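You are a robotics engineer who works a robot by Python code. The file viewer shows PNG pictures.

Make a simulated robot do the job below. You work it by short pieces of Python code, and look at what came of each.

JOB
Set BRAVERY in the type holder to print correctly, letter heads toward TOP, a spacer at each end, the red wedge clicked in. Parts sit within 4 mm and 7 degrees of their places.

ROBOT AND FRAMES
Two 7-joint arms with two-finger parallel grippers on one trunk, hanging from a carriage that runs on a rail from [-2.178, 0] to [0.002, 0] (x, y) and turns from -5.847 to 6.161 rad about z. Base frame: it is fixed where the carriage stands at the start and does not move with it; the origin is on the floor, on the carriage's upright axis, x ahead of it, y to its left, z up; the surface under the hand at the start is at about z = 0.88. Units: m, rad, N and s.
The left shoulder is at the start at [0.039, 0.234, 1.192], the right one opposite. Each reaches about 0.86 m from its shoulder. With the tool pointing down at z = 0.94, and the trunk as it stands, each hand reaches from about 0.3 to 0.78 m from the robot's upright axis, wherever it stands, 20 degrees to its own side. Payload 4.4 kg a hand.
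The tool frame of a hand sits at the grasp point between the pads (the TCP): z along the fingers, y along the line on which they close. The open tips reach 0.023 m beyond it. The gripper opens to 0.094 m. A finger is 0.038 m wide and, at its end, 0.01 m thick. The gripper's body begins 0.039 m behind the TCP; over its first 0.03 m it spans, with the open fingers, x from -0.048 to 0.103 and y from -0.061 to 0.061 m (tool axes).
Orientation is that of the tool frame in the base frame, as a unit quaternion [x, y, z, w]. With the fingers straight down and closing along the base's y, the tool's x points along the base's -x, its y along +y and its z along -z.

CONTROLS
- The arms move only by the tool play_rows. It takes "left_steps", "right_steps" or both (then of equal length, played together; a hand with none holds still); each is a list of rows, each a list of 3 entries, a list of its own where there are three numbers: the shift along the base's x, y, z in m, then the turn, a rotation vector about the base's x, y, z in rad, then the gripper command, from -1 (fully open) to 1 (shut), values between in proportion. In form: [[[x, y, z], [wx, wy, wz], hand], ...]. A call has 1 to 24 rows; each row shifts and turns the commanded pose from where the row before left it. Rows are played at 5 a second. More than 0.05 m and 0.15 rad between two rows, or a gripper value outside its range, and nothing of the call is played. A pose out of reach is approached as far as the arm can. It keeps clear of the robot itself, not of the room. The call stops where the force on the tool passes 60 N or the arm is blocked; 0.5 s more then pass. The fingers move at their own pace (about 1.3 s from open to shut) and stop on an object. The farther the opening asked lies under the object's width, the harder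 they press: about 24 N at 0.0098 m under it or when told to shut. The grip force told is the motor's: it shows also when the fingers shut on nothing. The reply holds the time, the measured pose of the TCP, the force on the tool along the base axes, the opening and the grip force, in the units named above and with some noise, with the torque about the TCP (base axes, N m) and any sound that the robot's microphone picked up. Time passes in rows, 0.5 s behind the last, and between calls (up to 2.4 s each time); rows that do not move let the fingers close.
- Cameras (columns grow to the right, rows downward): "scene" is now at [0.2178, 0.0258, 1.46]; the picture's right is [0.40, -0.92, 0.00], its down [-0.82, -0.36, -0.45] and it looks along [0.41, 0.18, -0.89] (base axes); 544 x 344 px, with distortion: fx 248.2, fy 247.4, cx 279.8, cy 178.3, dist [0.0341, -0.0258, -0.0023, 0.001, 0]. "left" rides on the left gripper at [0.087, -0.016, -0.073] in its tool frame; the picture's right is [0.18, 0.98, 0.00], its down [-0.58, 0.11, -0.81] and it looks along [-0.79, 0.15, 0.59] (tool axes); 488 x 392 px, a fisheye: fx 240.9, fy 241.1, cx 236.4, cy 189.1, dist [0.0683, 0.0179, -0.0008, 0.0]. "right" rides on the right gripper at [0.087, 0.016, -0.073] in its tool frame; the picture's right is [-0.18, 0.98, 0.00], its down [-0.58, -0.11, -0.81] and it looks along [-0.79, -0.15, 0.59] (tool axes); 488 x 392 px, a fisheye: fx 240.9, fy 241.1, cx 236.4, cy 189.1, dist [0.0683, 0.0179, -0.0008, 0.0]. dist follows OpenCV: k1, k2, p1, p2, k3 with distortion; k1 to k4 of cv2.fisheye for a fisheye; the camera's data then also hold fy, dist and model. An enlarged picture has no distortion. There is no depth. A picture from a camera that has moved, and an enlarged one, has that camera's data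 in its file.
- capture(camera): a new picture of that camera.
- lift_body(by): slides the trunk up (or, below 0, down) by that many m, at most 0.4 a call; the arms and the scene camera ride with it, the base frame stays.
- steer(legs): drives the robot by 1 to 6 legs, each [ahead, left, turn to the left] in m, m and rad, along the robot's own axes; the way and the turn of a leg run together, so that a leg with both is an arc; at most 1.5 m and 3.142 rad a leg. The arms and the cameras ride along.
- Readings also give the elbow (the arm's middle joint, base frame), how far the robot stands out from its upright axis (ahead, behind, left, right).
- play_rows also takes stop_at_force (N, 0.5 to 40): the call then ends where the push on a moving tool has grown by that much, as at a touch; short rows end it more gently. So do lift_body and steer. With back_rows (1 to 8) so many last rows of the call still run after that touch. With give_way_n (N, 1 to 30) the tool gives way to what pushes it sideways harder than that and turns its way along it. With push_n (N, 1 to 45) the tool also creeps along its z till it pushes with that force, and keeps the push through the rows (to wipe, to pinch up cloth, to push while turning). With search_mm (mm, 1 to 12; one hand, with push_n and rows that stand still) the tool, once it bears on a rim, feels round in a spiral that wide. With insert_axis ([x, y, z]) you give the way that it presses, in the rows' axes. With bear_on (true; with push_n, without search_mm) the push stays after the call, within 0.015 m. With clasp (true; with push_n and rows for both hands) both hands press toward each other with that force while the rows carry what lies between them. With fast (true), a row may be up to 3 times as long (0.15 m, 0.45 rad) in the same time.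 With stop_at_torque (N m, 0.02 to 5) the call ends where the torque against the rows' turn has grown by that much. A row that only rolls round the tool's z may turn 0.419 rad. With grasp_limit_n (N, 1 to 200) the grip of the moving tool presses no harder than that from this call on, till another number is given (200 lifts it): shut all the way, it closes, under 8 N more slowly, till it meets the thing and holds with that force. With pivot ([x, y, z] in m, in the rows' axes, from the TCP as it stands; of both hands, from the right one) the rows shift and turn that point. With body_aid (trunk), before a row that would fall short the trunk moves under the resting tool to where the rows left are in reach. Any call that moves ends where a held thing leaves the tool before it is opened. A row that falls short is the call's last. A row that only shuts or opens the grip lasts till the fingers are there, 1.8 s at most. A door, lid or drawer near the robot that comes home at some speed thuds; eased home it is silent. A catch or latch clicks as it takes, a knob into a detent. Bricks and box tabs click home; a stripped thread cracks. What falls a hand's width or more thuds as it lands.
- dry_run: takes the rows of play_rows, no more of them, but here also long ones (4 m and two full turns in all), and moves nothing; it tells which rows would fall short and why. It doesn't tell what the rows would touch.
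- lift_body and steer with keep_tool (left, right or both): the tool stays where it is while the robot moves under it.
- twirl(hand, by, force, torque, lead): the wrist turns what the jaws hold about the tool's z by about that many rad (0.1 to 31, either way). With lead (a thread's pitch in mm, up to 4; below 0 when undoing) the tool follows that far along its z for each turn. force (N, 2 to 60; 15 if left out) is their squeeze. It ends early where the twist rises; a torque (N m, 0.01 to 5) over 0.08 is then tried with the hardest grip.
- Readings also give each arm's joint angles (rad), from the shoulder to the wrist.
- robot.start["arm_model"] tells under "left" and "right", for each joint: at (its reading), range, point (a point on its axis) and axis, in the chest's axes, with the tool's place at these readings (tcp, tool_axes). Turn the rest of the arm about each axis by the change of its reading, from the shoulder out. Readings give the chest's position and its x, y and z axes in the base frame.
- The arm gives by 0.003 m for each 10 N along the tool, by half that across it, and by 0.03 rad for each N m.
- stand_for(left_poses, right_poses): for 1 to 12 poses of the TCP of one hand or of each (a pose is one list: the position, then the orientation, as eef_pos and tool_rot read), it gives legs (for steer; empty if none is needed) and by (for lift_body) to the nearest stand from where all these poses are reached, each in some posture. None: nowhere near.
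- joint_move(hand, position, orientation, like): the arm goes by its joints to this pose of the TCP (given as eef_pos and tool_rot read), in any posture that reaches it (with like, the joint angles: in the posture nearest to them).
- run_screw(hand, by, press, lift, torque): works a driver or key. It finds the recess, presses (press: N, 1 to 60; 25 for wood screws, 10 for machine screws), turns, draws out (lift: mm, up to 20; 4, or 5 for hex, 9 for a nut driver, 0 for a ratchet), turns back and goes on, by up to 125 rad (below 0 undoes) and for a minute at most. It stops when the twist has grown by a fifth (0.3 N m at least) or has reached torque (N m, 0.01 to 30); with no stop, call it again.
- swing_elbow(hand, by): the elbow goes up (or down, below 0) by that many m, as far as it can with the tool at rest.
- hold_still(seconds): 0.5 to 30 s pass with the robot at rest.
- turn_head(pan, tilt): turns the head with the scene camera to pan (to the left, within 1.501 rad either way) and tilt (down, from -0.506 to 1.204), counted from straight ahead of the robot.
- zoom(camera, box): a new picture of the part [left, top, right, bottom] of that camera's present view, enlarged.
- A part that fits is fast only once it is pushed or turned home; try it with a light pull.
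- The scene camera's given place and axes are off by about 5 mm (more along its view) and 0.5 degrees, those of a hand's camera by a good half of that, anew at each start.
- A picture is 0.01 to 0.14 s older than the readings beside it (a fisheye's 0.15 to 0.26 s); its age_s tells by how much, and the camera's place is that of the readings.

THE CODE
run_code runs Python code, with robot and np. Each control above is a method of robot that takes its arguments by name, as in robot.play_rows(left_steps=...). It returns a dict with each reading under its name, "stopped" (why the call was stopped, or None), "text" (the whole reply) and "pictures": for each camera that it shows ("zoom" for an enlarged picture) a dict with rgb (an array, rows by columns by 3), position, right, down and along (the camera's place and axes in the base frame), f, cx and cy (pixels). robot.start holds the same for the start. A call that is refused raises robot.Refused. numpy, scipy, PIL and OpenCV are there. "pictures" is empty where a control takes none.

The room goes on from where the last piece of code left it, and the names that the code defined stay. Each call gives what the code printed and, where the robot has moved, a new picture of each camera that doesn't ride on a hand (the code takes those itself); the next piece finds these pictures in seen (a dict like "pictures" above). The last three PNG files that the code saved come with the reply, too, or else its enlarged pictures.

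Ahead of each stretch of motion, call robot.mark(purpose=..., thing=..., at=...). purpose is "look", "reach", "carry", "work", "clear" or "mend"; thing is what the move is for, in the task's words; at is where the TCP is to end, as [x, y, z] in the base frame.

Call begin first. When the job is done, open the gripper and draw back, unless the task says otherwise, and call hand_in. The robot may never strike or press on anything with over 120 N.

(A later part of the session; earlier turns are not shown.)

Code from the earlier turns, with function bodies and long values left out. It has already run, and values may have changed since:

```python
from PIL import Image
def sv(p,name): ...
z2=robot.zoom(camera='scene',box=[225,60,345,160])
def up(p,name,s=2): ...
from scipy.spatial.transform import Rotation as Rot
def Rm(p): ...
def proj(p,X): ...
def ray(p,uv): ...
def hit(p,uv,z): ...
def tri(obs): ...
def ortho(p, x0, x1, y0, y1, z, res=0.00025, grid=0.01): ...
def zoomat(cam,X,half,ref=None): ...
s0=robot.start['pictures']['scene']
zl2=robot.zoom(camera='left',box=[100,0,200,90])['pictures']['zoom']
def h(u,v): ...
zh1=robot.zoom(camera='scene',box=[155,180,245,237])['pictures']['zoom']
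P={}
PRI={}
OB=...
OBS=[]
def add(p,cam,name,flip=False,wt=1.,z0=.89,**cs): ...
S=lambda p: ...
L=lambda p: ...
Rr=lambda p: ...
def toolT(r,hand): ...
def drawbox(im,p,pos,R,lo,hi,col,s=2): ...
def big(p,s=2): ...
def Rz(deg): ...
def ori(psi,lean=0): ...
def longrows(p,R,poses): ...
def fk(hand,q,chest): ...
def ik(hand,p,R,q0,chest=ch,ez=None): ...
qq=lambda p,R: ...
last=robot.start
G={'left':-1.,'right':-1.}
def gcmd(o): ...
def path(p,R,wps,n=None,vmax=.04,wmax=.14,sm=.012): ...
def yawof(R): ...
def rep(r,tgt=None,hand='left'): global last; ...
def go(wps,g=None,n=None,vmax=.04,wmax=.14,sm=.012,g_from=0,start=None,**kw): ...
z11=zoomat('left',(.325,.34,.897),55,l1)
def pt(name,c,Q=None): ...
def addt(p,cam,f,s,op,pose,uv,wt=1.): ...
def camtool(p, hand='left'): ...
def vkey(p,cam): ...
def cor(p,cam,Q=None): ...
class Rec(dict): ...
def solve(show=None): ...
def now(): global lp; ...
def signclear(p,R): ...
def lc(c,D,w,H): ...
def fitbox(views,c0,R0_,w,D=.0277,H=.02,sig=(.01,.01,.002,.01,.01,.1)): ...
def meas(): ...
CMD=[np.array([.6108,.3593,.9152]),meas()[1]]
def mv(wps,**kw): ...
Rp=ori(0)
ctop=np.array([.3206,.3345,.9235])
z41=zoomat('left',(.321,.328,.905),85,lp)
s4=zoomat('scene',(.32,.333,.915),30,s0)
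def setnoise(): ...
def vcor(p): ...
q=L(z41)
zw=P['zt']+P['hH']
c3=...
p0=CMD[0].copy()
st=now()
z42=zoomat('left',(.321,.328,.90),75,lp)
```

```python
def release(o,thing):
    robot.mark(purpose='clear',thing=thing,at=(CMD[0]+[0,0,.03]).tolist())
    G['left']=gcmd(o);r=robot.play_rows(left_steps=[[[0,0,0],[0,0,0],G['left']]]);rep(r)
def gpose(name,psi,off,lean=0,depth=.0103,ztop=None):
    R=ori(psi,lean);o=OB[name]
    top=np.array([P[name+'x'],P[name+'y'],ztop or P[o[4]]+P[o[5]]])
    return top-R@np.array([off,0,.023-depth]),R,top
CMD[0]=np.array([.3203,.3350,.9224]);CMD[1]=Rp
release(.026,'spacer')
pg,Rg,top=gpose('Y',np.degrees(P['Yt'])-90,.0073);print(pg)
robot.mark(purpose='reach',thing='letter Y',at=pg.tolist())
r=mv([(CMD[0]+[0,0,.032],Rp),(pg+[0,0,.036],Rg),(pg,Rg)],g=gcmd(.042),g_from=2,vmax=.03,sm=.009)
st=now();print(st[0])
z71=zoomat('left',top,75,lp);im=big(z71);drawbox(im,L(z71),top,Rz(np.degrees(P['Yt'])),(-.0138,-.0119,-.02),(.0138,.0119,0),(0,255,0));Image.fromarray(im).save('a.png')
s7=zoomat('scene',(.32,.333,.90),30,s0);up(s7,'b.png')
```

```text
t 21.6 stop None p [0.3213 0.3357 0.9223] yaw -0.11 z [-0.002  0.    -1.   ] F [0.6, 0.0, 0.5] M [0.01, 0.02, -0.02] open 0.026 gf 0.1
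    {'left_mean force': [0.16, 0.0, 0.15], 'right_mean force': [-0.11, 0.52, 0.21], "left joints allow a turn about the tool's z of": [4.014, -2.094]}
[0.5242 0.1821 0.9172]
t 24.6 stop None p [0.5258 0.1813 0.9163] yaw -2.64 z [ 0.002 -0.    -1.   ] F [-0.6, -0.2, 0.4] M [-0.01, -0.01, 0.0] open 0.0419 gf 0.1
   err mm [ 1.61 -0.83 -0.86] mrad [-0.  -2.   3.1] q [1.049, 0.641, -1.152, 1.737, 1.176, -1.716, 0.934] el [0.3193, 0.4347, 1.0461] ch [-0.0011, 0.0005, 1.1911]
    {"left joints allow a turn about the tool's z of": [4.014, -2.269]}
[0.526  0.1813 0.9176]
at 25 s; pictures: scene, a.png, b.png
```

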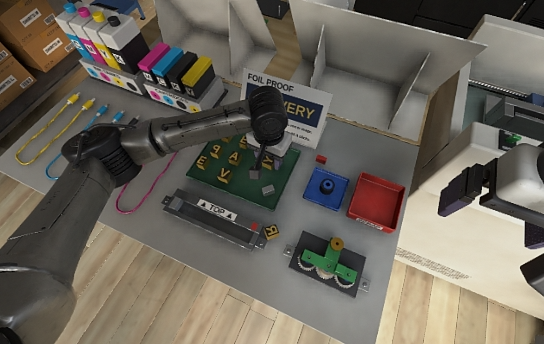

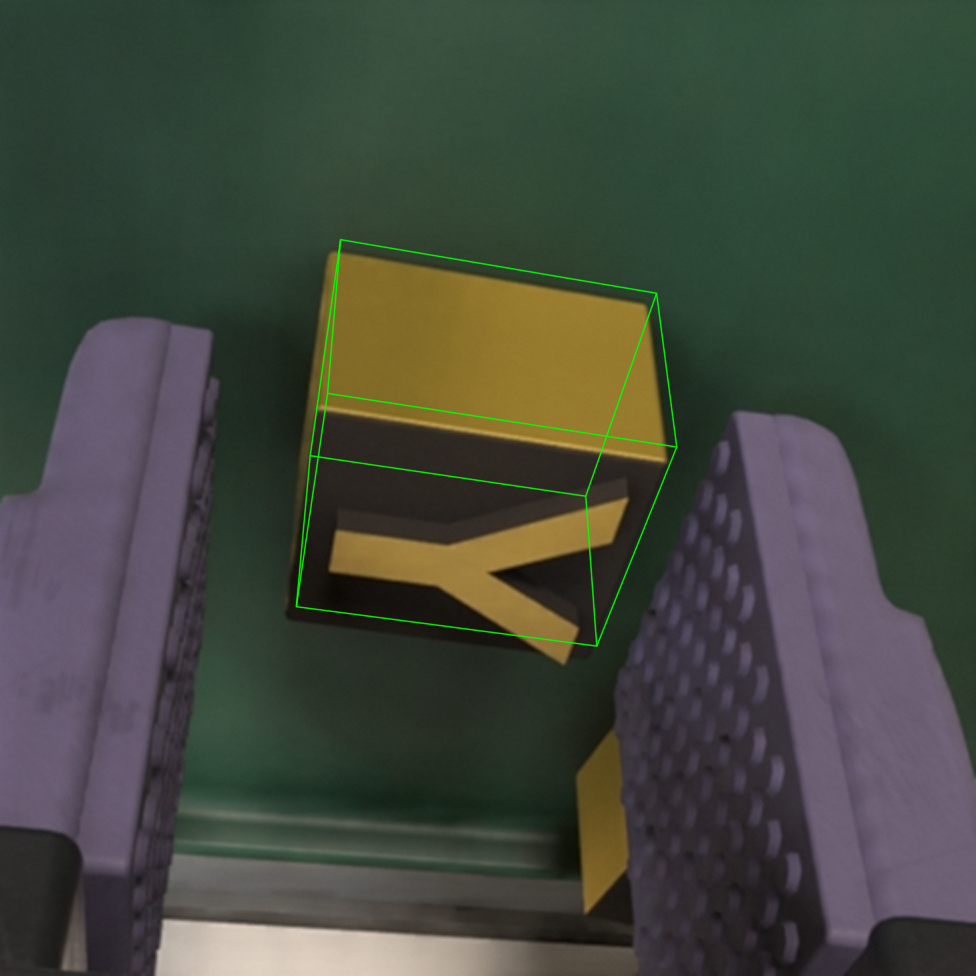

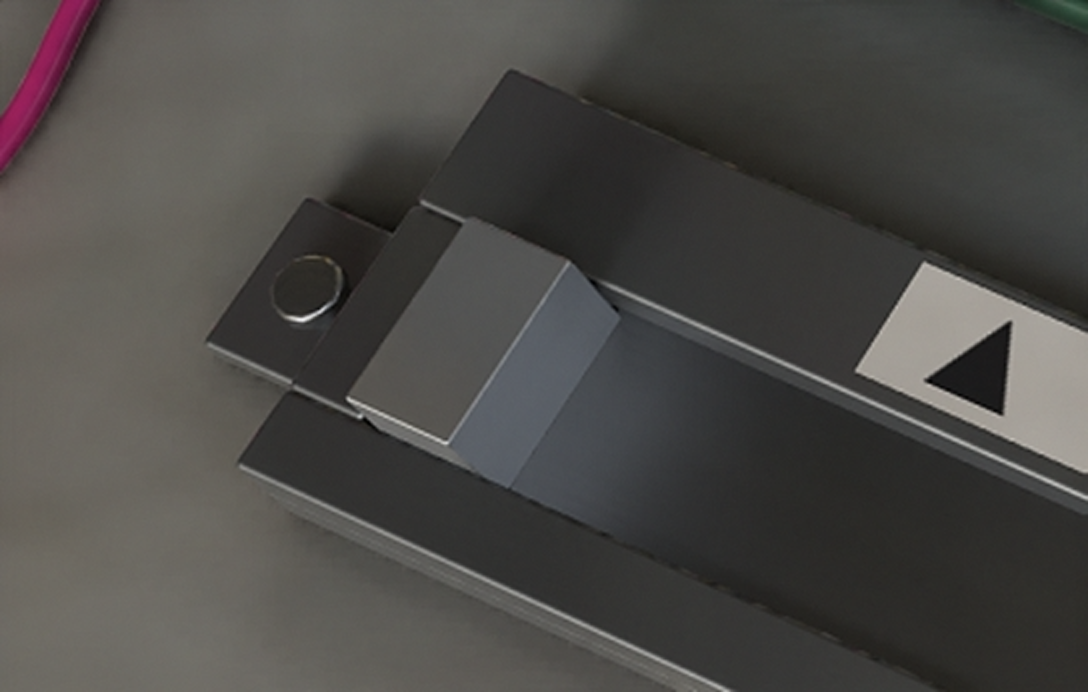

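```python
print(last['text'])
print({k:v for k,v in s7.items() if k!='rgb'});print({k:v for k,v in s4.items() if k!='rgb'})
print((proj(S(s7),pt('top','Lnl'))+.5)*2-.5,(856,371))
cs=dict(nl=(317,408),fl=(668,460),nr=(285,618),fr=(588,657),nlb=(329,251),flb=(647,305))
c2,Rb2=fitbox([(L(z71),cs)],top,Rz(87.1),.0238,sig=(.01,.01,.003,.002,.002,.1));print('in tool',(c2-st[0])@st[1])
st=now();print(st[0]);s7b=zoomat('scene',(.32,.333,.90),30,s0);up(s7b,'b.png');print({k:v for k,v in s7b.items() if k!='rgb'})
```

```text
clock: 24.6
left_eef_pos: [0.5258, 0.1813, 0.9163]
left_tool_rot: [0.023, 1.0, 0.0, 0.001]
left_contact_force: [-0.6, -0.2, 0.4]
left_moment: [-0.01, -0.01, 0.0]
left_opening: 0.0419
left_grip_force: 0.1
left_joint angles: [1.049, 0.641, -1.152, 1.737, 1.176, -1.716, 0.934]
left_elbow: [0.3193, 0.4347, 1.0461]
right_eef_pos: [0.4201, -0.1791, 1.1688]
right_tool_rot: [0.001, 1.0, 0.0, 0.001]
right_contact_force: [-0.6, -0.3, -0.1]
right_moment: [0.01, -0.01, 0.04]
right_opening: 0.0938
right_grip_force: 0.1
right_joint angles: [1.754, 0.791, -1.363, 2.084, 1.854, -1.798, 1.337]
right_elbow: [0.3187, -0.4782, 1.2508]
left joints allow a turn about the tool's z of: [4.014, -2.269]
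trunk travel left (down, up): [-0.329, 0.441]
robot x, y, heading: [-0.0035, -0.0013, -0.002]
stands out: [0.58, 0.094, 0.515, 0.551]
chest position: [-0.0011, 0.0005, 1.1911]
chest axes: [[1.0, 0.0, 0.0001], [0.0, 1.0, 0.0], [-0.0001, 0.0, 1.0]]
head pan, tilt: [0.41, 1.101]
{'position': array([0.2179, 0.0258, 1.4589]), 'right': array([ 0.3994, -0.9168,  0.    ]), 'down': array([-0.8175, -0.3561, -0.4526]), 'along': array([ 0.415 ,  0.1807, -0.8917]), 'f': 2264.4, 'cx': 1183.7, 'cy': -56.5, 'age_s': 0.019}
{'position': array([0.2178, 0.0258, 1.4598]), 'right': array([ 0.3994, -0.9168,  0.0001]), 'down': array([-0.8175, -0.3562, -0.4525]), 'along': array([ 0.4149,  0.1807, -0.8917]), 'f': 2254.2, 'cx': 1200.6, 'cy': -34.4, 'age_s': 0.024}
[858.4034 371.1188] (856, 371)
box [0.5175 0.1818 0.9055] rpy [ 0.01  0.05 87.1 ] rms 0.44
in tool [0.0086 0.0001 0.0121]
[0.526  0.1813 0.9176]
{'position': array([0.2179, 0.0258, 1.4589]), 'right': array([ 0.3994, -0.9168,  0.    ]), 'down': array([-0.8175, -0.3561, -0.4526]), 'along': array([ 0.415 ,  0.1807, -0.8917]), 'f': 2264.4, 'cx': 1183.7, 'cy': -56.5, 'age_s': 0.019}
at 25 s; pictures: b.png
```

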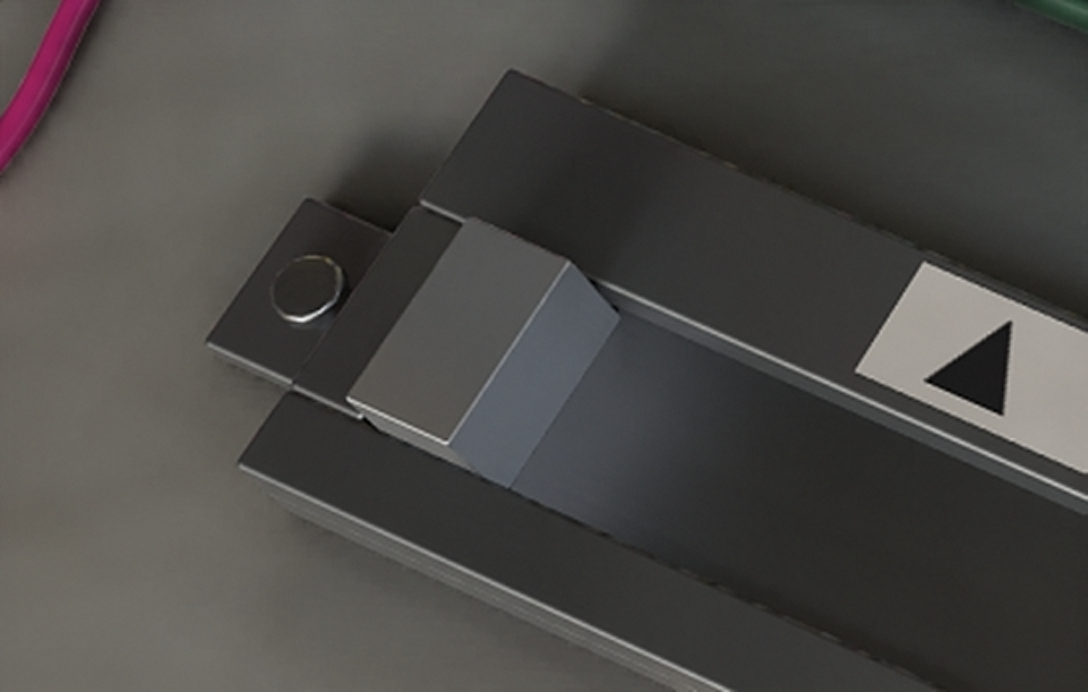

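```python
cS,_=fitbox([(S(s7),dict(nl=(347,399),nr=(448,444),fr=(568,261),fl=(468,218),frb=(620,316)))],np.array([.32,.336,.9095]),Rz(0),.0157,H=.0195,sig=(.01,.01,.0003,.002,.002,.1))
add(z71,'left','Y',wt=.5,**cs)
def grip():
    G['left']=1.;r=robot.play_rows(left_steps=[[[0,0,0],[0,0,0],1]]);rep(r);return r
grip()
XC=.3201
Rp=ori(-90);ct=np.array([.008,0,.0127])
ctop=np.array([XC,.3360-.008-.012-.003,.9225]);ph=ctop-Rp@ct;print(ph)
robot.mark(purpose='carry',thing='letter Y',at=[XC,float(ph[1]+.003),.923])
r=mv([(CMD[0]+[0,0,.04],Rg),(ph+[0,0,.022],Rp),(ph,Rp)],sm=.009,vmax=.03)
st=now();print(st[0])
z81=zoomat('left',(.322,.322,.905),85,lp);up(z81,'a.png')
s8=zoomat('scene',(.32,.315,.91),30,s0);up(s8,'b.png');up(lp,'c.png')
```

```text
box [0.3199 0.3341 0.9094] rpy [-0.01  0.01  0.7 ] rms 0.62
t 25.7 stop None p [0.5255 0.1814 0.9162] yaw -2.64 z [ 0.002 -0.    -1.   ] F [-1.0, -0.6, -0.6] M [-0.02, -0.01, 0.01] open 0.0276 gf 24.2
    {'left_mean force': [-0.08, -0.07, 0.13], 'right_mean force': [-0.04, 0.0, -0.03], "left joints allow a turn about the tool's z of": [4.014, -2.269]}
[0.3201 0.305  0.9352]
t 29.9 stop None p [0.3199 0.3057 0.9384] yaw -90.00 z [ 0.003  0.003 -1.   ] F [-0.1, -0.5, -1.7] M [-0.01, 0.02, 0.02] open 0.0276 gf 24.5
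   err mm [-0.2  0.7  3.2] mrad [ 2.8 -2.8 -0. ] q [0.899, 1.281, -1.173, 2.435, 1.258, -1.545, -0.449] el [0.1523, 0.5849, 1.1159] ch [-0.0013, 0.0005, 1.1911]
    {"left joints allow a turn about the tool's z of": [2.443, -3.491]}
[0.3207 0.3058 0.9365]
at 30 s; pictures: scene, a.png, b.png, c.png
```

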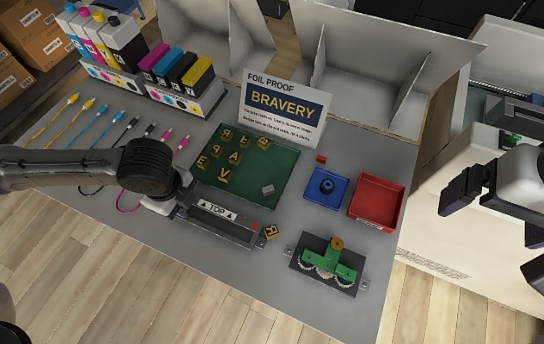

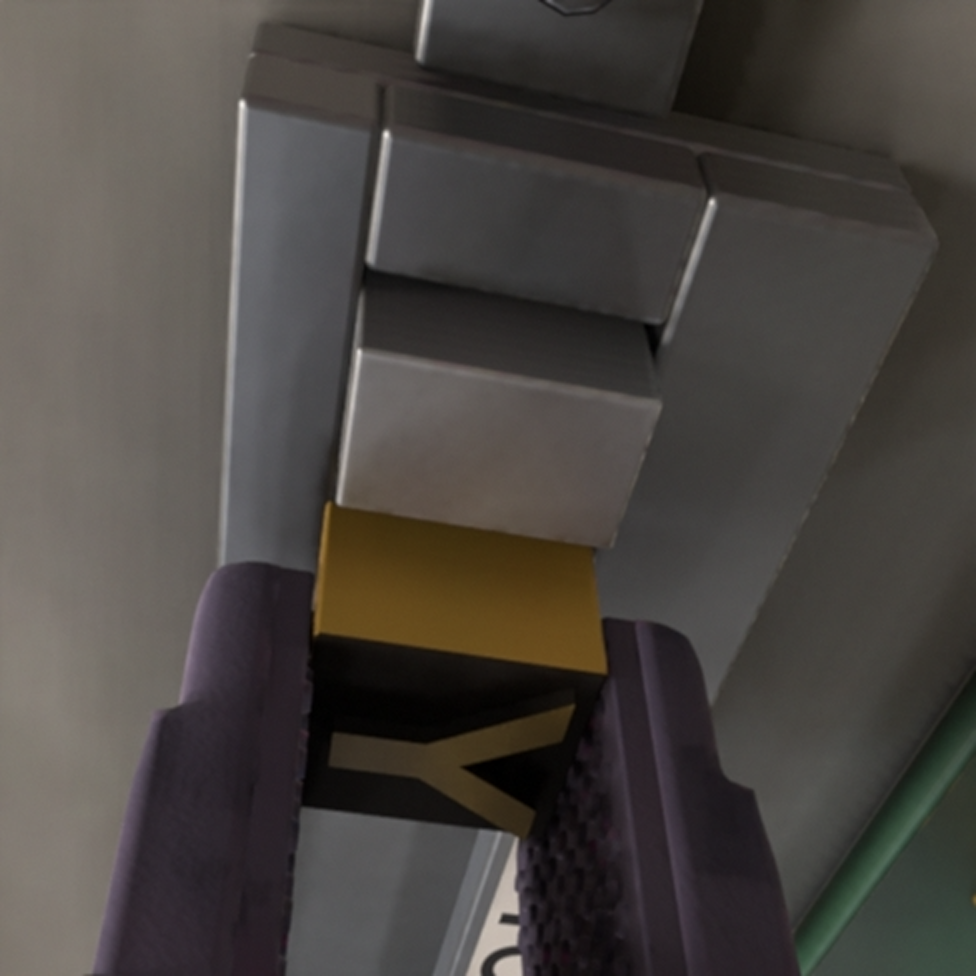

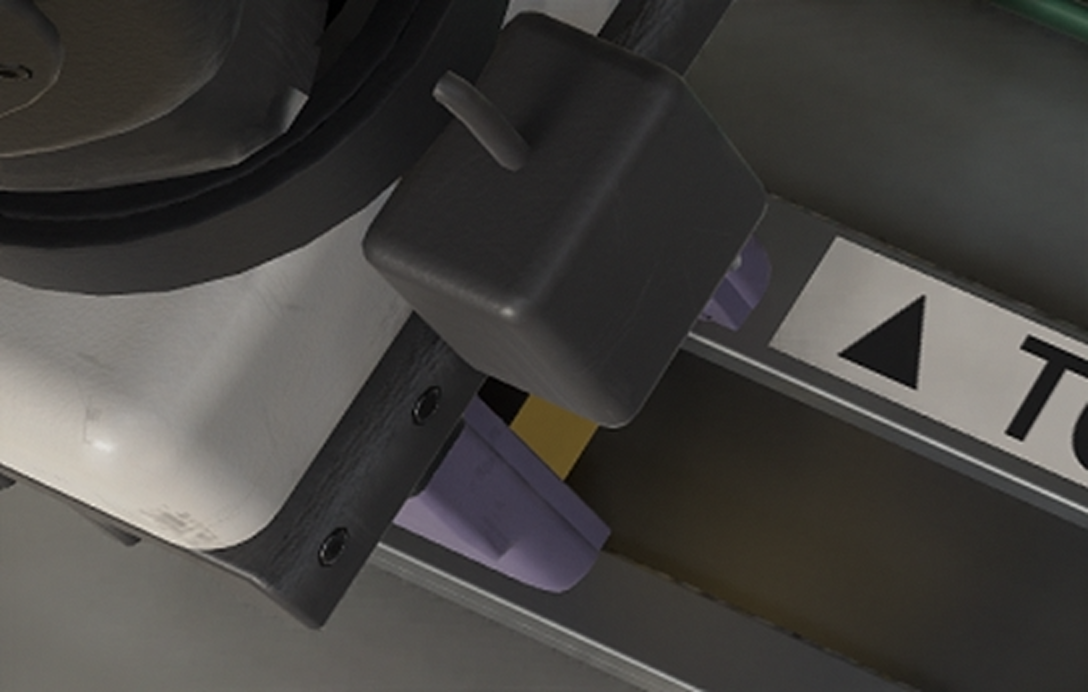

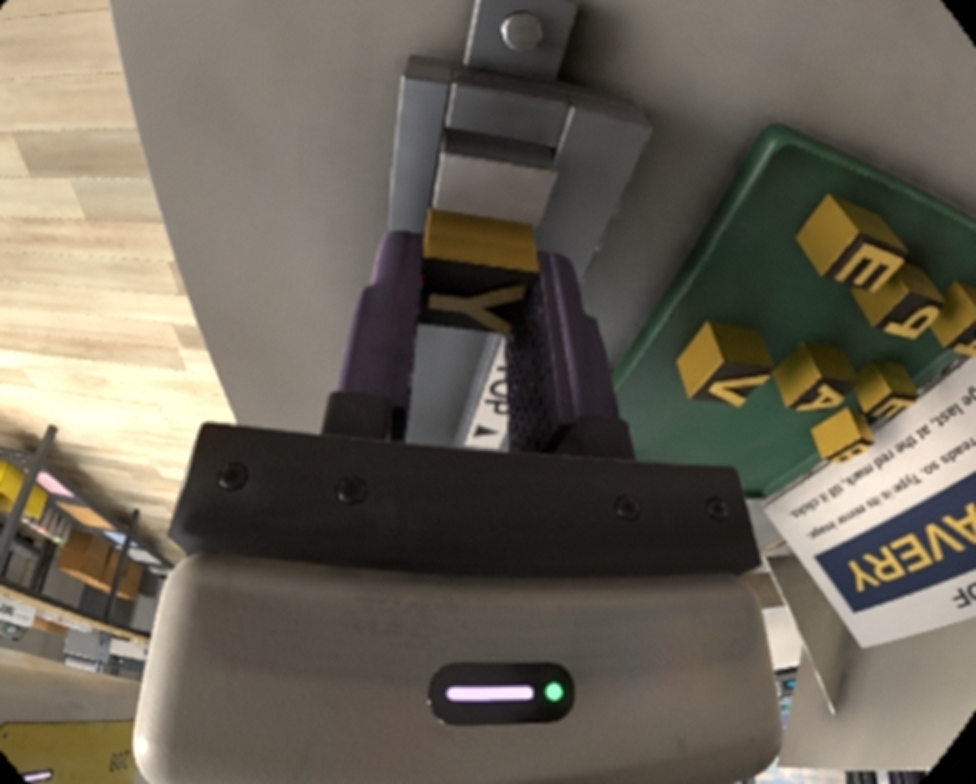

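```python
P['zF']=.89
def inholder(name,wk,Hk,y):
    OB[name]=(XC,y,0,wk,'zF',Hk);P[name+'x']=XC;P[name+'y']=y;P[name+'t']=0.
inholder('SA2','S','HS',.334)
add(s7,'scene','SA2',wt=.7,nl=(347,399),nr=(448,444),fr=(568,261),fl=(468,218),frb=(620,316))
add(z81,'left','SA2',wt=.5,nl=(357,347),fl=(662,401),fr=(612,548),nr=(336,503))
add(z81,'left','O',wt=.3,nl=(238,99),fl=(938,240));add(z81,'left','C',wt=.3,nl=(365,265),fl=(663,324))
add(lp,'left','pt',bolt=(521,33));add(lp,'left','V',nlb=(709,322),nrb=(677,363),nr=(692,399),nl=(728,358));add(lp,'left','E',nlb=(829,195),nrb=(797,238),nr=(822,276))
def sview(p):
    k=vkey(p,'scene')
    if k!=vkey(s0,'scene'):
        for j in range(6): P.setdefault(f'#{k}{j}',0.);PRI[f'#{k}{j}']=(0,.0007 if j<3 else .0003)
sview(s7);add(s7,'scene','top',Lnl=(856,371),Lfl=(924,261));add(s7,'scene','pt',bolt=(307,287))
setnoise();solve('left0 left1 left2 left3 left4 left5 zt zy zF H HS D wS hH Cx Cy Ct Ca Cb SA2x SA2y SA2t'.split())
q=L(z81);print(vcor(z81));tcp=st[0]+vcor(z81)
c3,Rb3=fitbox([(q,dict(nl=(313,633),fl=(608,675),nr=(302,806)))],tcp+st[1]@ct,Rz(0),.0238,sig=(.01,.01,.0007,.01,.01,.05));print('in tool',(c3-tcp)@st[1])
zw=P['zt']+P['hH'];print('walls',hit(q,[h(374,125),h(326,500),h(712,197),h(665,342),h(498,835),h(466,970)],zw))
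```

```text
rms 0.8390479836930834 [('left', 'SA', 'nl', array([-4.1, -1.3])), ('left', 'SA', 'nrb', array([ 1., -4.])), ('scene', 'B', 'fr', array([-1.5,  2.8])), ('scene', 'tool', ('s1', -1, 0), array([-0.7,  3.5])), ('scene', 'tool', ('s2', -1, 0), array([-0.6,  3. ])), ('left', 'V', 'nl', array([-3.5,  2. ]))]
left0 1.0(0.3); left1 -0.6(0.6); left2 -4.9(0.5); left3 -0.5(0.9); left4 -2.8(1.0); left5 1.0(0.9); zt 880.0(0.7); zy 884.3(0.6); zF 888.5(0.7); H 20.1(0.1); HS 19.4(0.1); D 27.6(0.0); wS 15.6(0.1); hH 18.0(0.3); Cx 321.0(0.3); Cy 239.1(0.2); Ct 0.1(0.1); Ca 28.0(0.2); Cb 211.5(0.3); SA2x 320.6(0.3); SA2y 334.7(0.2); SA2t 0.4(0.3)
[-0.0004 -0.0012 -0.0008]
box [0.3201 0.3117 0.9232] rpy [ 0.47 -1.01  1.7 ] rms 1.14
in tool [ 0.0071 -0.0002  0.0125]
walls [[0.306  0.356  0.898 ]
 [0.3059 0.3205 0.898 ]
 [0.3355 0.3559 0.898 ]
 [0.3357 0.3431 0.898 ]
 [0.3358 0.2714 0.898 ]
 [0.3381 0.2378 0.898 ]]
at 30 s; pictures: none, as the robot has not moved
```

```python
print(hit(q,[h(313,633),h(608,675),h(302,806),h(490,828)],c3[2]))
p0=CMD[0].copy()
r=mv([(p0+[.0006,.001,-.003],Rp),(p0+[.0006,.002,-.011],Rp),(p0+[.0006,.0049,-.0122],Rp),(p0+[.0006,.0049,-.0165],Rp)],n=8,sm=.001,stop_at_force=4)
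st=now();print(st[0],CMD[0]-p0)
z82=zoomat('left',(.322,.325,.905),75,lp);up(z82,'a.png')
```

```text
[[0.3057 0.3234 0.9232]
 [0.3338 0.3234 0.9232]
 [0.3068 0.2999 0.9232]
 [0.3275 0.3001 0.9232]]
t 32.1 stop stopped in row 8 (left hand): the force on the tool changed by as much as was asked; the commanded pose now lies on the row's line, as far along as the tool got p [0.3205 0.3085 0.9203] yaw -90.00 z [ 0.001  0.001 -1.   ] F [-0.6, -1.8, -0.2] M [-0.05, 0.0, -0.01] open 0.0276 gf 24.3
   err mm [-0.2 -1.4  1.6] mrad [ 1.4 -1.4 -0. ] q [0.857, 1.286, -1.182, 2.414, 1.218, -1.511, -0.469] el [0.15, 0.5876, 1.1123] ch [-0.0014, 0.0002, 1.1915]
    {"left joints allow a turn about the tool's z of": [2.443, -3.491], 'stopped in row 8 (left hand)': "the force on the tool changed by as much as was asked; the commanded pose now lies on the row's line, as far along as the tool got"}
[0.321  0.3089 0.9208] [ 0.0004  0.0035 -0.0149]
at 32 s; pictures: scene, a.png
```

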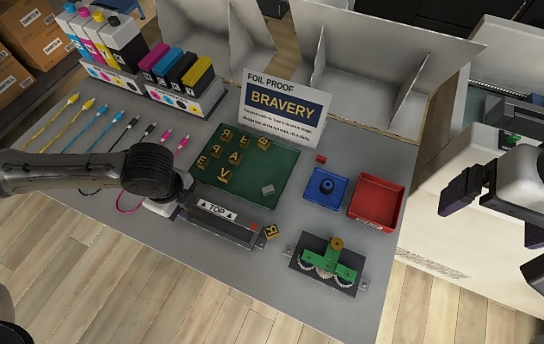

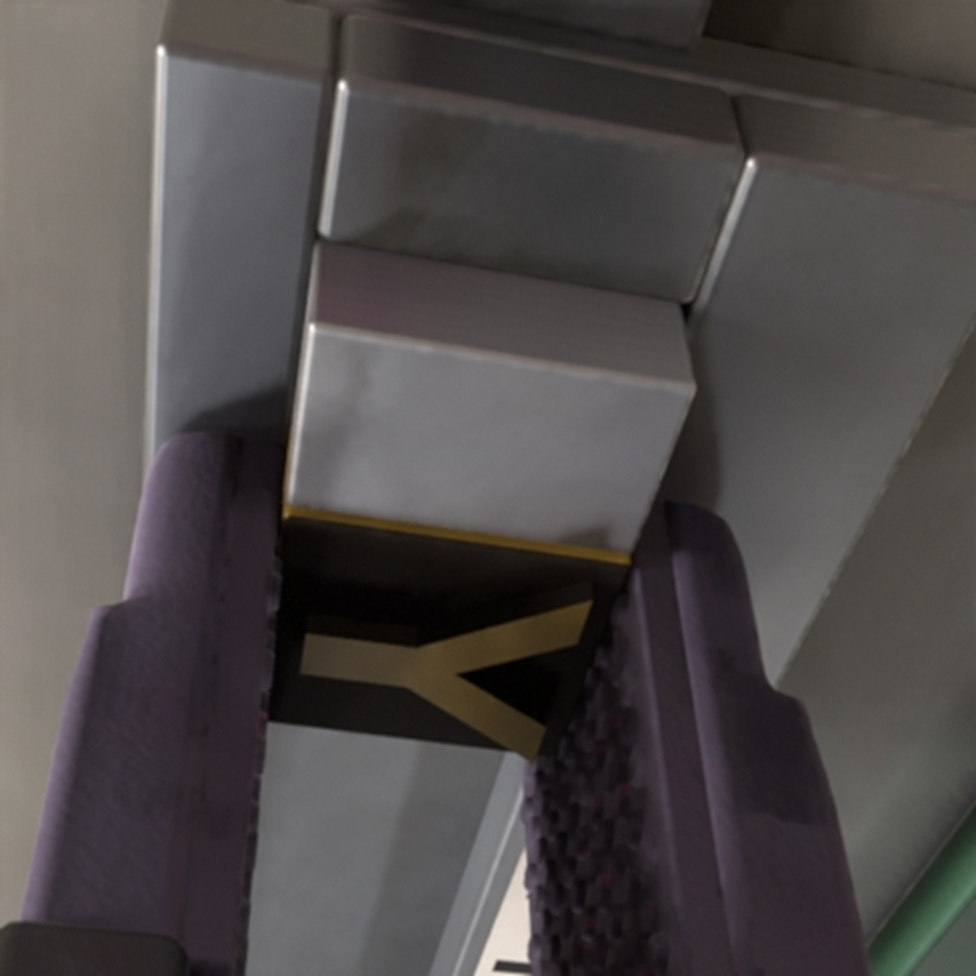

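```python
q=L(z82);print('end',hit(q,[h(318,236),h(690,303)],zw),'spacer',hit(q,[h(310,320),h(697,385),h(287,506),h(632,556)],.908))
CMD[:]=[np.array([p0[0]+.0006,p0[1]+.0045,.9203]),Rp]
release(.038,'letter Y')
def reach(name,thing,psi,off,lean=0,o=.042,depth=.0103,ztop=None,yaw=None,hi=.036,mid=None,**kw):
    global pg,Rg,top,st,zz
    pg,Rg,top=gpose(name,psi,off,lean,depth,ztop);print('grasp',pg)
    robot.mark(purpose='reach',thing=thing,at=pg.tolist())
    a=CMD[0]+[0,0,.03];b=pg+[0,0,hi]
    w=[(a,CMD[1])]+([((a+b)/2,ori(mid))] if mid is not None else [])+[(b,Rg),(pg,Rg)]
    r=mv(w,g=gcmd(o),g_from=2,vmax=.03,sm=.009,**kw)
    st=now();print(st[0]);wd=P['w'+OB[name][3]]
    zz=zoomat('left',top,75,lp);im=big(zz);drawbox(im,L(zz),top,Rz(np.degrees(P[name+'t'])),(-.0138,-wd/2,-.02),(.0138,wd/2,0),(0,255,0));Image.fromarray(im).save('a.png')
reach('R1','letter R',np.degrees(P['R1t'])-90,.008)
s9=zoomat('scene',(.32,.315,.90),30,s0);up(s9,'b.png')
```

```text
end [[0.3067 0.3449 0.898 ]
 [0.3349 0.3448 0.898 ]] spacer [[0.3067 0.3445 0.908 ]
 [0.3344 0.3444 0.908 ]
 [0.3068 0.3285 0.908 ]
 [0.3345 0.3285 0.908 ]]
t 33.3 stop None p [0.322  0.3097 0.9206] yaw -90.00 z [ 0.001  0.001 -1.   ] F [-0.2, 0.4, 0.9] M [0.05, 0.03, 0.0] open 0.0383 gf 0.0
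    {'left_mean force': [-0.06, -0.31, -0.09], 'right_mean force': [-0.01, -0.12, -0.04], "left joints allow a turn about the tool's z of": [2.443, -3.491]}
grasp [0.5485 0.3178 0.9171]
t 36.1 stop None p [0.5501 0.3199 0.9183] yaw -88.87 z [ 0.003  0.    -1.   ] F [0.3, -0.9, -0.1] M [-0.01, -0.03, -0.01] open 0.0425 gf 0.1
   err mm [1.62 2.05 1.21] mrad [ 0.  -2.8  4.9] q [1.08, 0.864, -1.157, 1.616, 1.258, -1.611, -0.873] el [0.2762, 0.503, 1.077] ch [-0.0011, 0.0005, 1.1906]
    {"left joints allow a turn about the tool's z of": [2.094, -4.014]}
[0.5507 0.318  0.9184]
at 36 s; pictures: scene, a.png, b.png
```

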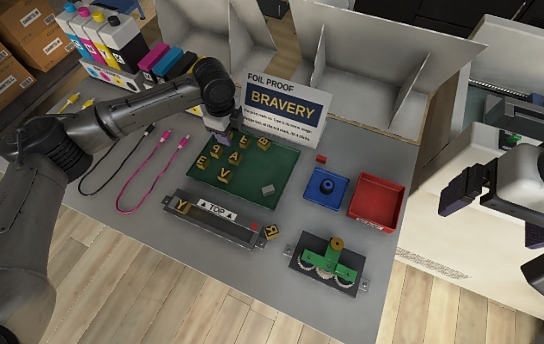

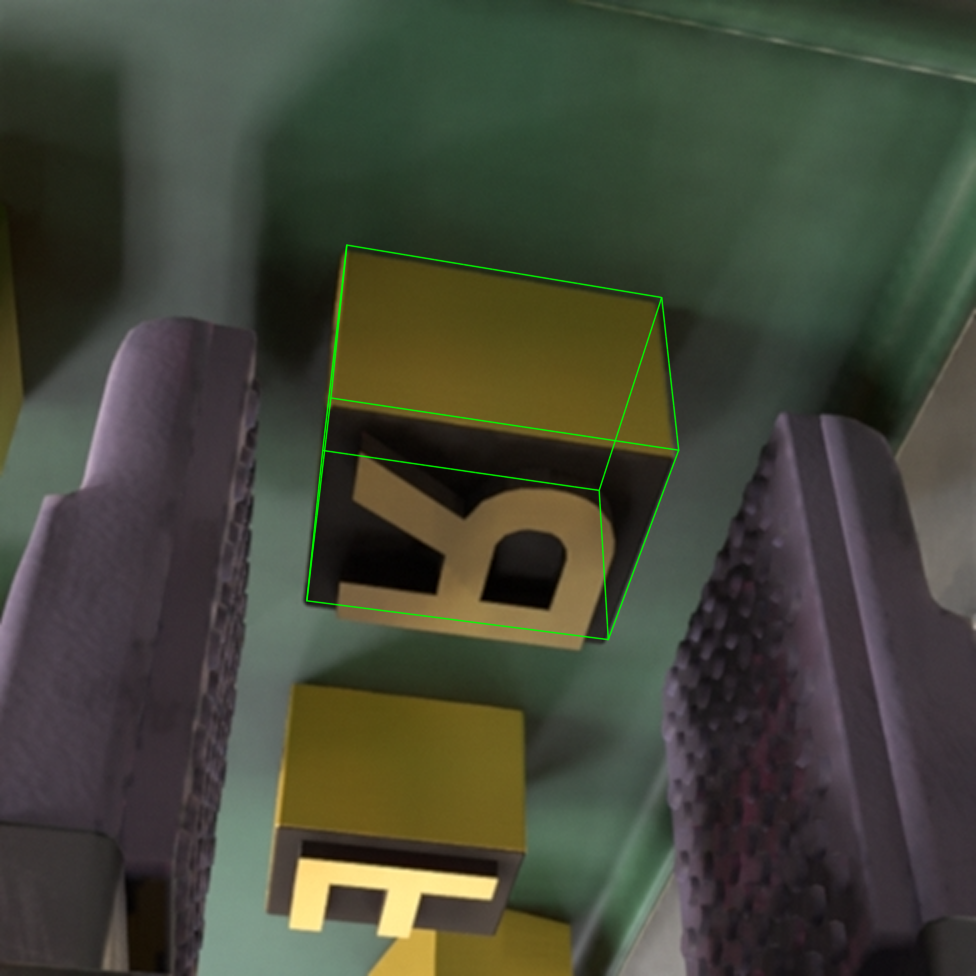

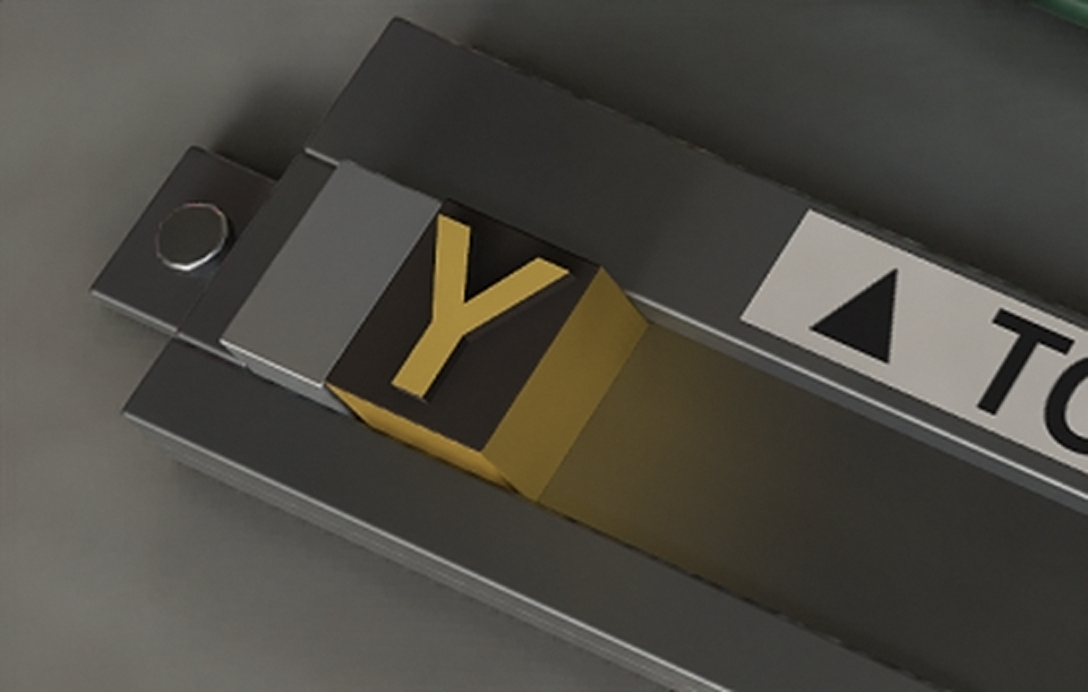

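```python
XC=.3207
def take(name,cs,off,zt=.0127,lean=0,sig=(.01,.01,.001,.002,.002,.1),H=.02,D=.0277):
    global ct,Rrel
    wd=P['w'+OB[name][3]]
    c,Rb=fitbox([(L(zz),cs)],top,Rz(np.degrees(P[name+'t'])),wd,sig=sig,H=H,D=D)
    cin=(c-st[0])@st[1];ct=np.array([off,0,zt]);d=st[1]@(cin-ct);print('in tool',cin,'shift',d)
    assert np.linalg.norm(d)<.005
    G['left']=1.
    rows=[[[0,0,0],[0,0,0],1]]
    if np.linalg.norm(d)>.001: rows=[[d.tolist(),[0,0,0],gcmd(last['left_opening'])]]+rows
    else: d=d*0;ct=np.array([cin[0],0,cin[2]])
    r=robot.play_rows(left_steps=rows);rep(r)
    CMD[0]=(meas()[0]+now()[0]+CMD[0]+d)/3
    return r
def carry(thing,y,psi=-90,lean=0,gap=.003,mid=None,zh=.9225,g=None,name='b.png'):
    global Rp,st,zz,ph,ss
    Rp=ori(psi,lean);ph=np.array([XC,y-gap,zh])-Rp@ct
    robot.mark(purpose='carry',thing=thing,at=(ph+[0,gap,-.014]).tolist())
    a=CMD[0]+[0,0,.04];b=ph+[0,0,.022]
    r=mv([(a,CMD[1])]+([((a+b)/2,ori(mid))] if mid is not None else [])+[(b,Rp),(ph,Rp)],sm=.009,vmax=.03)
    st=now();print(st[0])
    zz=zoomat('left',(.323,y+.008,.905),85,lp);up(zz,name)
fitbox([(S(s9),dict(nl=(327,383),nr=(482,452),fr=(600,266),fl=(445,200),frb=(650,322)))],np.array([.32,.316,.9086]),Rz(0),.0238,sig=(.01,.01,.0003,.002,.002,.1));print(hit(S(s9),h(741,321),zw),pt('top','Lnl'))
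r=take('R1',dict(nl=(327,403),fl=(677,457),fr=(605,644),nr=(303,605),nlb=(343,249),flb=(659,303)),.008)
assert .025<r['left_opening']<.03
carry('letter R',.2928)
```

```text
box [0.3213 0.3165 0.9086] rpy [-0.02 -0.    0.74] rms 0.57
[[0.3384 0.289  0.898 ]] [0.3386 0.2891 0.898 ]
box [0.5482 0.3255 0.9048] rpy [0.01 0.01 0.61] rms 0.27
in tool [ 0.0076 -0.0024  0.0136] shift [-0.0024 -0.0004 -0.0009]
t 37.2 stop None p [0.5479 0.319  0.9167] yaw -88.87 z [ 0.006  0.    -1.   ] F [0.5, -0.4, 0.2] M [0.01, -0.01, -0.04] open 0.0273 gf 24.0
    {"left joints allow a turn about the tool's z of": [2.094, -4.014]}
t 40.1 stop None p [0.3197 0.2832 0.9369] yaw -90.00 z [ 0.001 -0.001 -1.   ] F [1.1, 0.7, -0.9] M [-0.01, 0.02, -0.01] open 0.0273 gf 24.2
   err mm [-1.   1.4  1.7] mrad [-1.4 -1.4 -0. ] q [0.892, 1.206, -1.164, 2.45, 1.244, -1.593, -0.377] el [0.1702, 0.576, 1.0998] ch [-0.001, -0.0003, 1.1896]
    {"left joints allow a turn about the tool's z of": [2.618, -3.491]}
[0.3197 0.2831 0.9353]
at 40 s; pictures: scene, b.png
```

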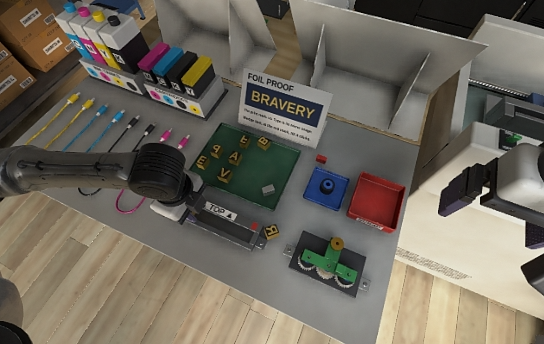

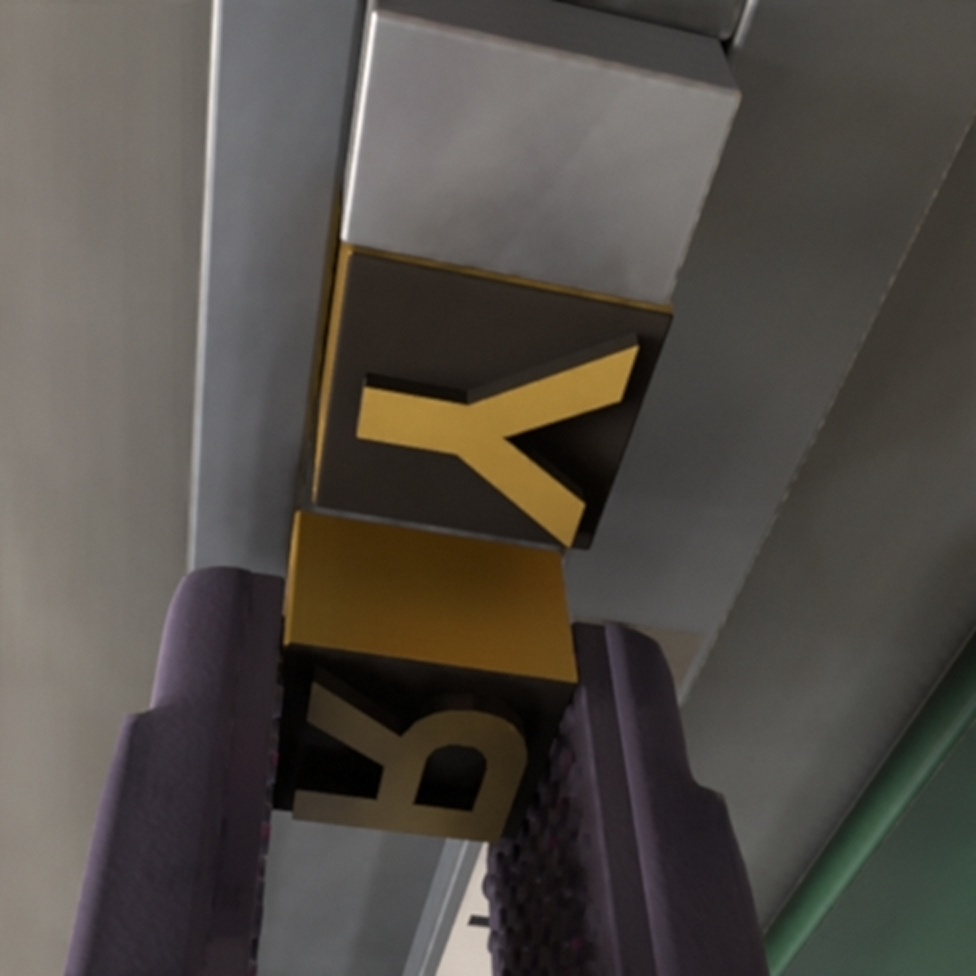

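```python
XO=hit(L(z81),[h(238,110),h(219,550)],zw)[:,0].mean();print('outer edge',XO,hit(L(z82),[h(156,60),h(144,450)],zw)[:,0])
def measure(held,wh,nb,wn,edge,zn=.9086,Hh=.02,Dh=.0277):
    q=L(zz)
    cn,_=fitbox([(q,nb)],np.array([XC,(st[0]+st[1]@ct)[1]+(wh+wn)/2+.003,zn]),Rz(0),wn-.0003,sig=(.01,.01,.0007,.002,.002,.05))
    chh,Rh=fitbox([(q,held)],st[0]+st[1]@ct,Rz(0),wh-.0003,H=Hh,D=Dh,sig=(.01,.01,.0007,.01,.01,.05))
    dz=cn[2]-zn
    e=hit(q,[h(*u) for u in edge],zw+dz)[:,0];xc=e.mean()-XO+XC
    gap=cn[1]-chh[1]-(wh+wn)/2
    print('in tool',(chh-st[0])@st[1],'edge',e,'dx %.2f gap %.2f height %.2f'%((xc-chh[0])*1e3,gap*1e3,(chh[2]-Hh-dz-.8886)*1e3))
    return xc-chh[0],gap,chh[2]-Hh-dz-.8886
def setin(dx,dy,dz,name='a.png'):
    global st,z2
    assert abs(dx)<.003 and -.001<dy<.007 and .009<dz<.019
    p0=CMD[0].copy();e=p0+[dx,dy,-dz-.002]
    r=mv([(p0+[dx,max(dy-.002,0)*.6,-.003],Rp),(p0+[dx,max(dy-.001,0),-dz+.004],Rp),(p0+[dx,dy,-dz+.002],Rp),(e,Rp)],n=7,sm=.001,stop_at_force=4)
    st=now();print(st[0])
    CMD[:]=[np.array([e[0],e[1],(st[0][2]+meas()[0][2])/2 if r['stopped'] else e[2]]),Rp]
    z2=zoomat('left',(.323,(st[0]+st[1]@ct)[1]+.008,.905),80,lp);up(z2,name)
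dx,gap,dz=measure(dict(nl=(284,642),fl=(577,683),nlb=(295,510),flb=(561,552)),.023,dict(nl=(346,249),fl=(674,314),fr=(590,549),nr=(314,503)),.024,[(211,10),(188,555)])
setin(dx,gap-.0002,dz)
```

```text
outer edge 0.2949075433725745 [0.2949 0.2948]
box [0.3205 0.3182 0.9082] rpy [ 0.03 -0.02  0.07] rms 0.75
box [0.3191 0.2909 0.9235] rpy [0.34 0.08 0.26] rms 0.38
in tool [ 0.0078 -0.0005  0.0117] edge [0.2941 0.2941] dx 0.79 gap 3.82 height 15.31
t 42.0 stop stopped in row 7 (left hand): the force on the tool changed by as much as was asked; the commanded pose now lies on the row's line, as far along as the tool got p [0.3208 0.2859 0.9209] yaw -89.84 z [ 0.001  0.001 -1.   ] F [-0.1, -1.0, 0.4] M [0.0, 0.05, 0.01] open 0.0273 gf 23.4
   err mm [-0.69  0.48  3.01] mrad [ 1.4 -1.4  2.8] q [0.862, 1.208, -1.18, 2.429, 1.204, -1.566, -0.394] el [0.168, 0.5742, 1.0933] ch [-0.001, -0.0003, 1.1896]
    {"left joints allow a turn about the tool's z of": [2.618, -3.491], 'stopped in row 7 (left hand)': "the force on the tool changed by as much as was asked; the commanded pose now lies on the row's line, as far along as the tool got"}
[0.3206 0.2851 0.9204]
at 42 s; pictures: scene, a.png
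```

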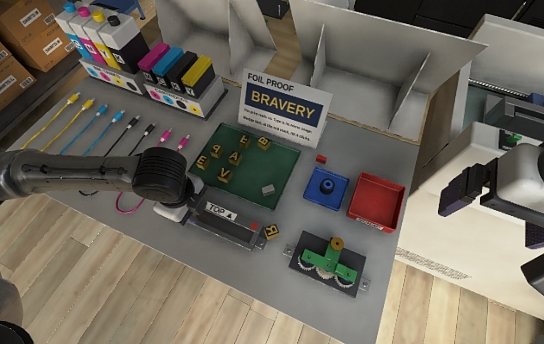

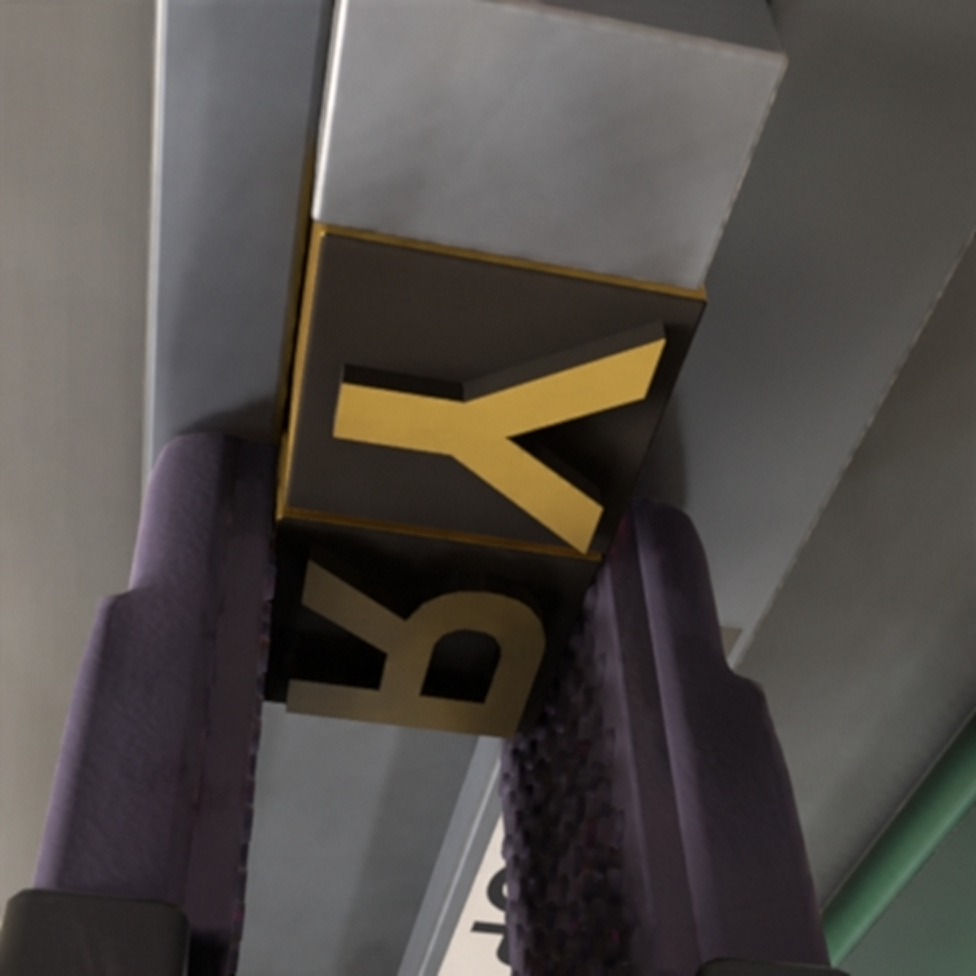

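```python
release(.038,'letter R')
try:
    reach('E','letter E',90,.0092,mid=0,wmax=.2)
except robot.Refused as e:
    print('refused',e)
s9=zoomat('scene',(.32,.3,.90),30,s0);up(s9,'b.png')
```

```text
t 42.8 stop None p [0.3209 0.2859 0.9209] yaw -89.84 z [ 0.001  0.001 -1.   ] F [0.9, -1.1, 0.7] M [-0.02, -0.03, -0.01] open 0.0383 gf 0.0
    {'left_mean force': [0.23, -0.1, 0.21], 'right_mean force': [0.13, -0.1, -0.01], "left joints allow a turn about the tool's z of": [2.618, -3.491]}
grasp [0.4473 0.349  0.9171]
refused row 3 steps farther than a row can; nothing moved
at 43 s; pictures: scene, b.png
```

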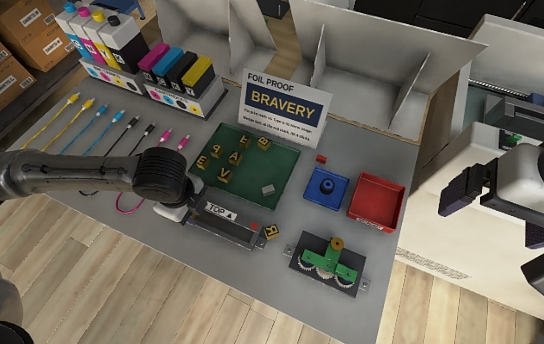

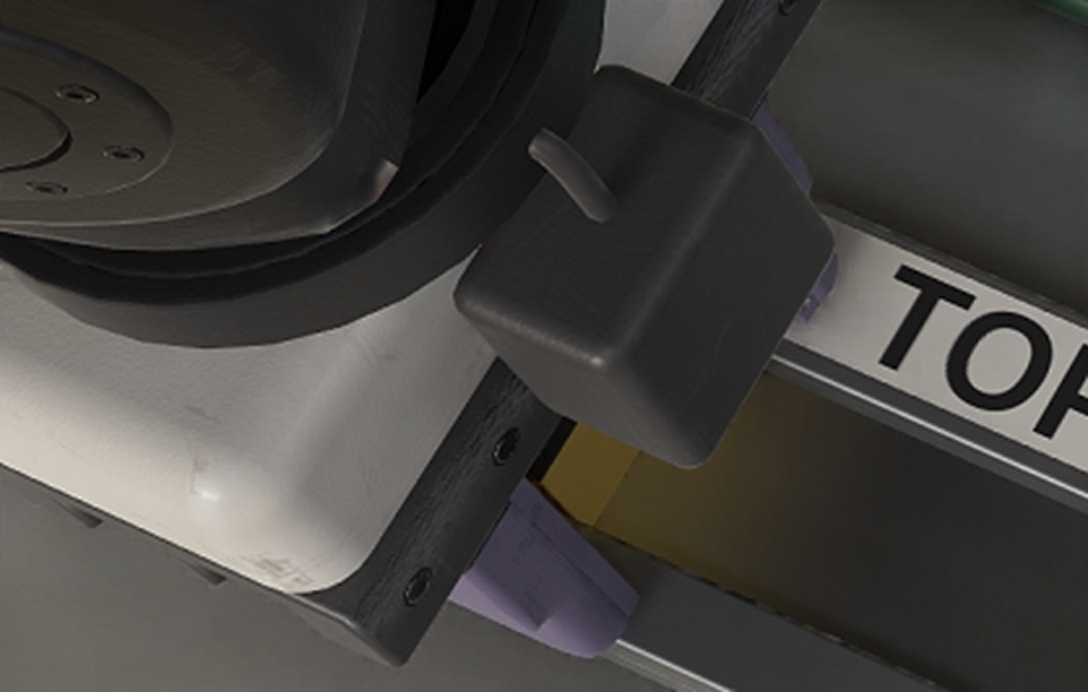

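```python
def halfturn(pe,psi0,psi1,lift,zc,g):
    p0,R0_=CMD
    n=22;v=np.ones(n);v[0]=.6;v[-1]=.6;u=np.r_[0,np.cumsum(v)]/v.sum()
    s=u*u*(3-2*u)*.6+u*.4
    X=[p0,p0+[0,0,lift*.35]]+[np.r_[p0[:2]+(pe[:2]-p0[:2])*si,np.interp(ui,[0,.08,.88,1],[p0[2]+lift,zc,zc,pe[2]])] for ui,si in zip(u,s)]
    Rs=[R0_,R0_]+[ori(psi0+(psi1-psi0)*ui) for ui in u]
    rows=[[(X[i+1]-X[i]).tolist(),Rot.from_matrix(Rs[i+1]@Rs[i].T).as_rotvec().tolist(),G['left'] if i<3 else g] for i in range(24)]
    r=robot.play_rows(left_steps=rows);G['left']=g;rep(r,(pe,Rs[-1]))
    CMD[:]=meas() if r['stopped'] else [pe,Rs[-1]];return r
G['left']=gcmd(.038)
pg,Rg,top=gpose('E',90,.0092)
robot.mark(purpose='reach',thing='letter E',at=pg.tolist())
r=halfturn(pg+[0,0,.02],-90,90,.022,.95,gcmd(.0348))
st=now();print(st[0])
zz=zoomat('left',top,75,lp);im=big(zz);drawbox(im,L(zz),top,Rz(0),(-.0138,-.0099,-.02),(.0138,.0099,0),(0,255,0));Image.fromarray(im).save('a.png')
s9=zoomat('scene',(.32,.3,.90),30,s0);up(s9,'b.png')
```

```text
t 48.1 stop None p [0.4463 0.3479 0.9375] yaw 90.32 z [-0.001 -0.004 -1.   ] F [-0.4, -0.2, 0.1] M [0.0, -0.01, 0.01] open 0.0345 gf 0.1
   err mm [-1.01 -1.09  0.41] mrad [-4.2  1.4  5.7] q [0.848, 1.1, -0.941, 1.997, 1.283, -1.663, 2.361] el [0.1955, 0.5573, 1.079] ch [-0.0011, -0.0002, 1.1913]
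    {"left joints allow a turn about the tool's z of": [5.411, -0.698]}
[0.4467 0.3475 0.937 ]
at 48 s; pictures: scene, a.png, b.png
```

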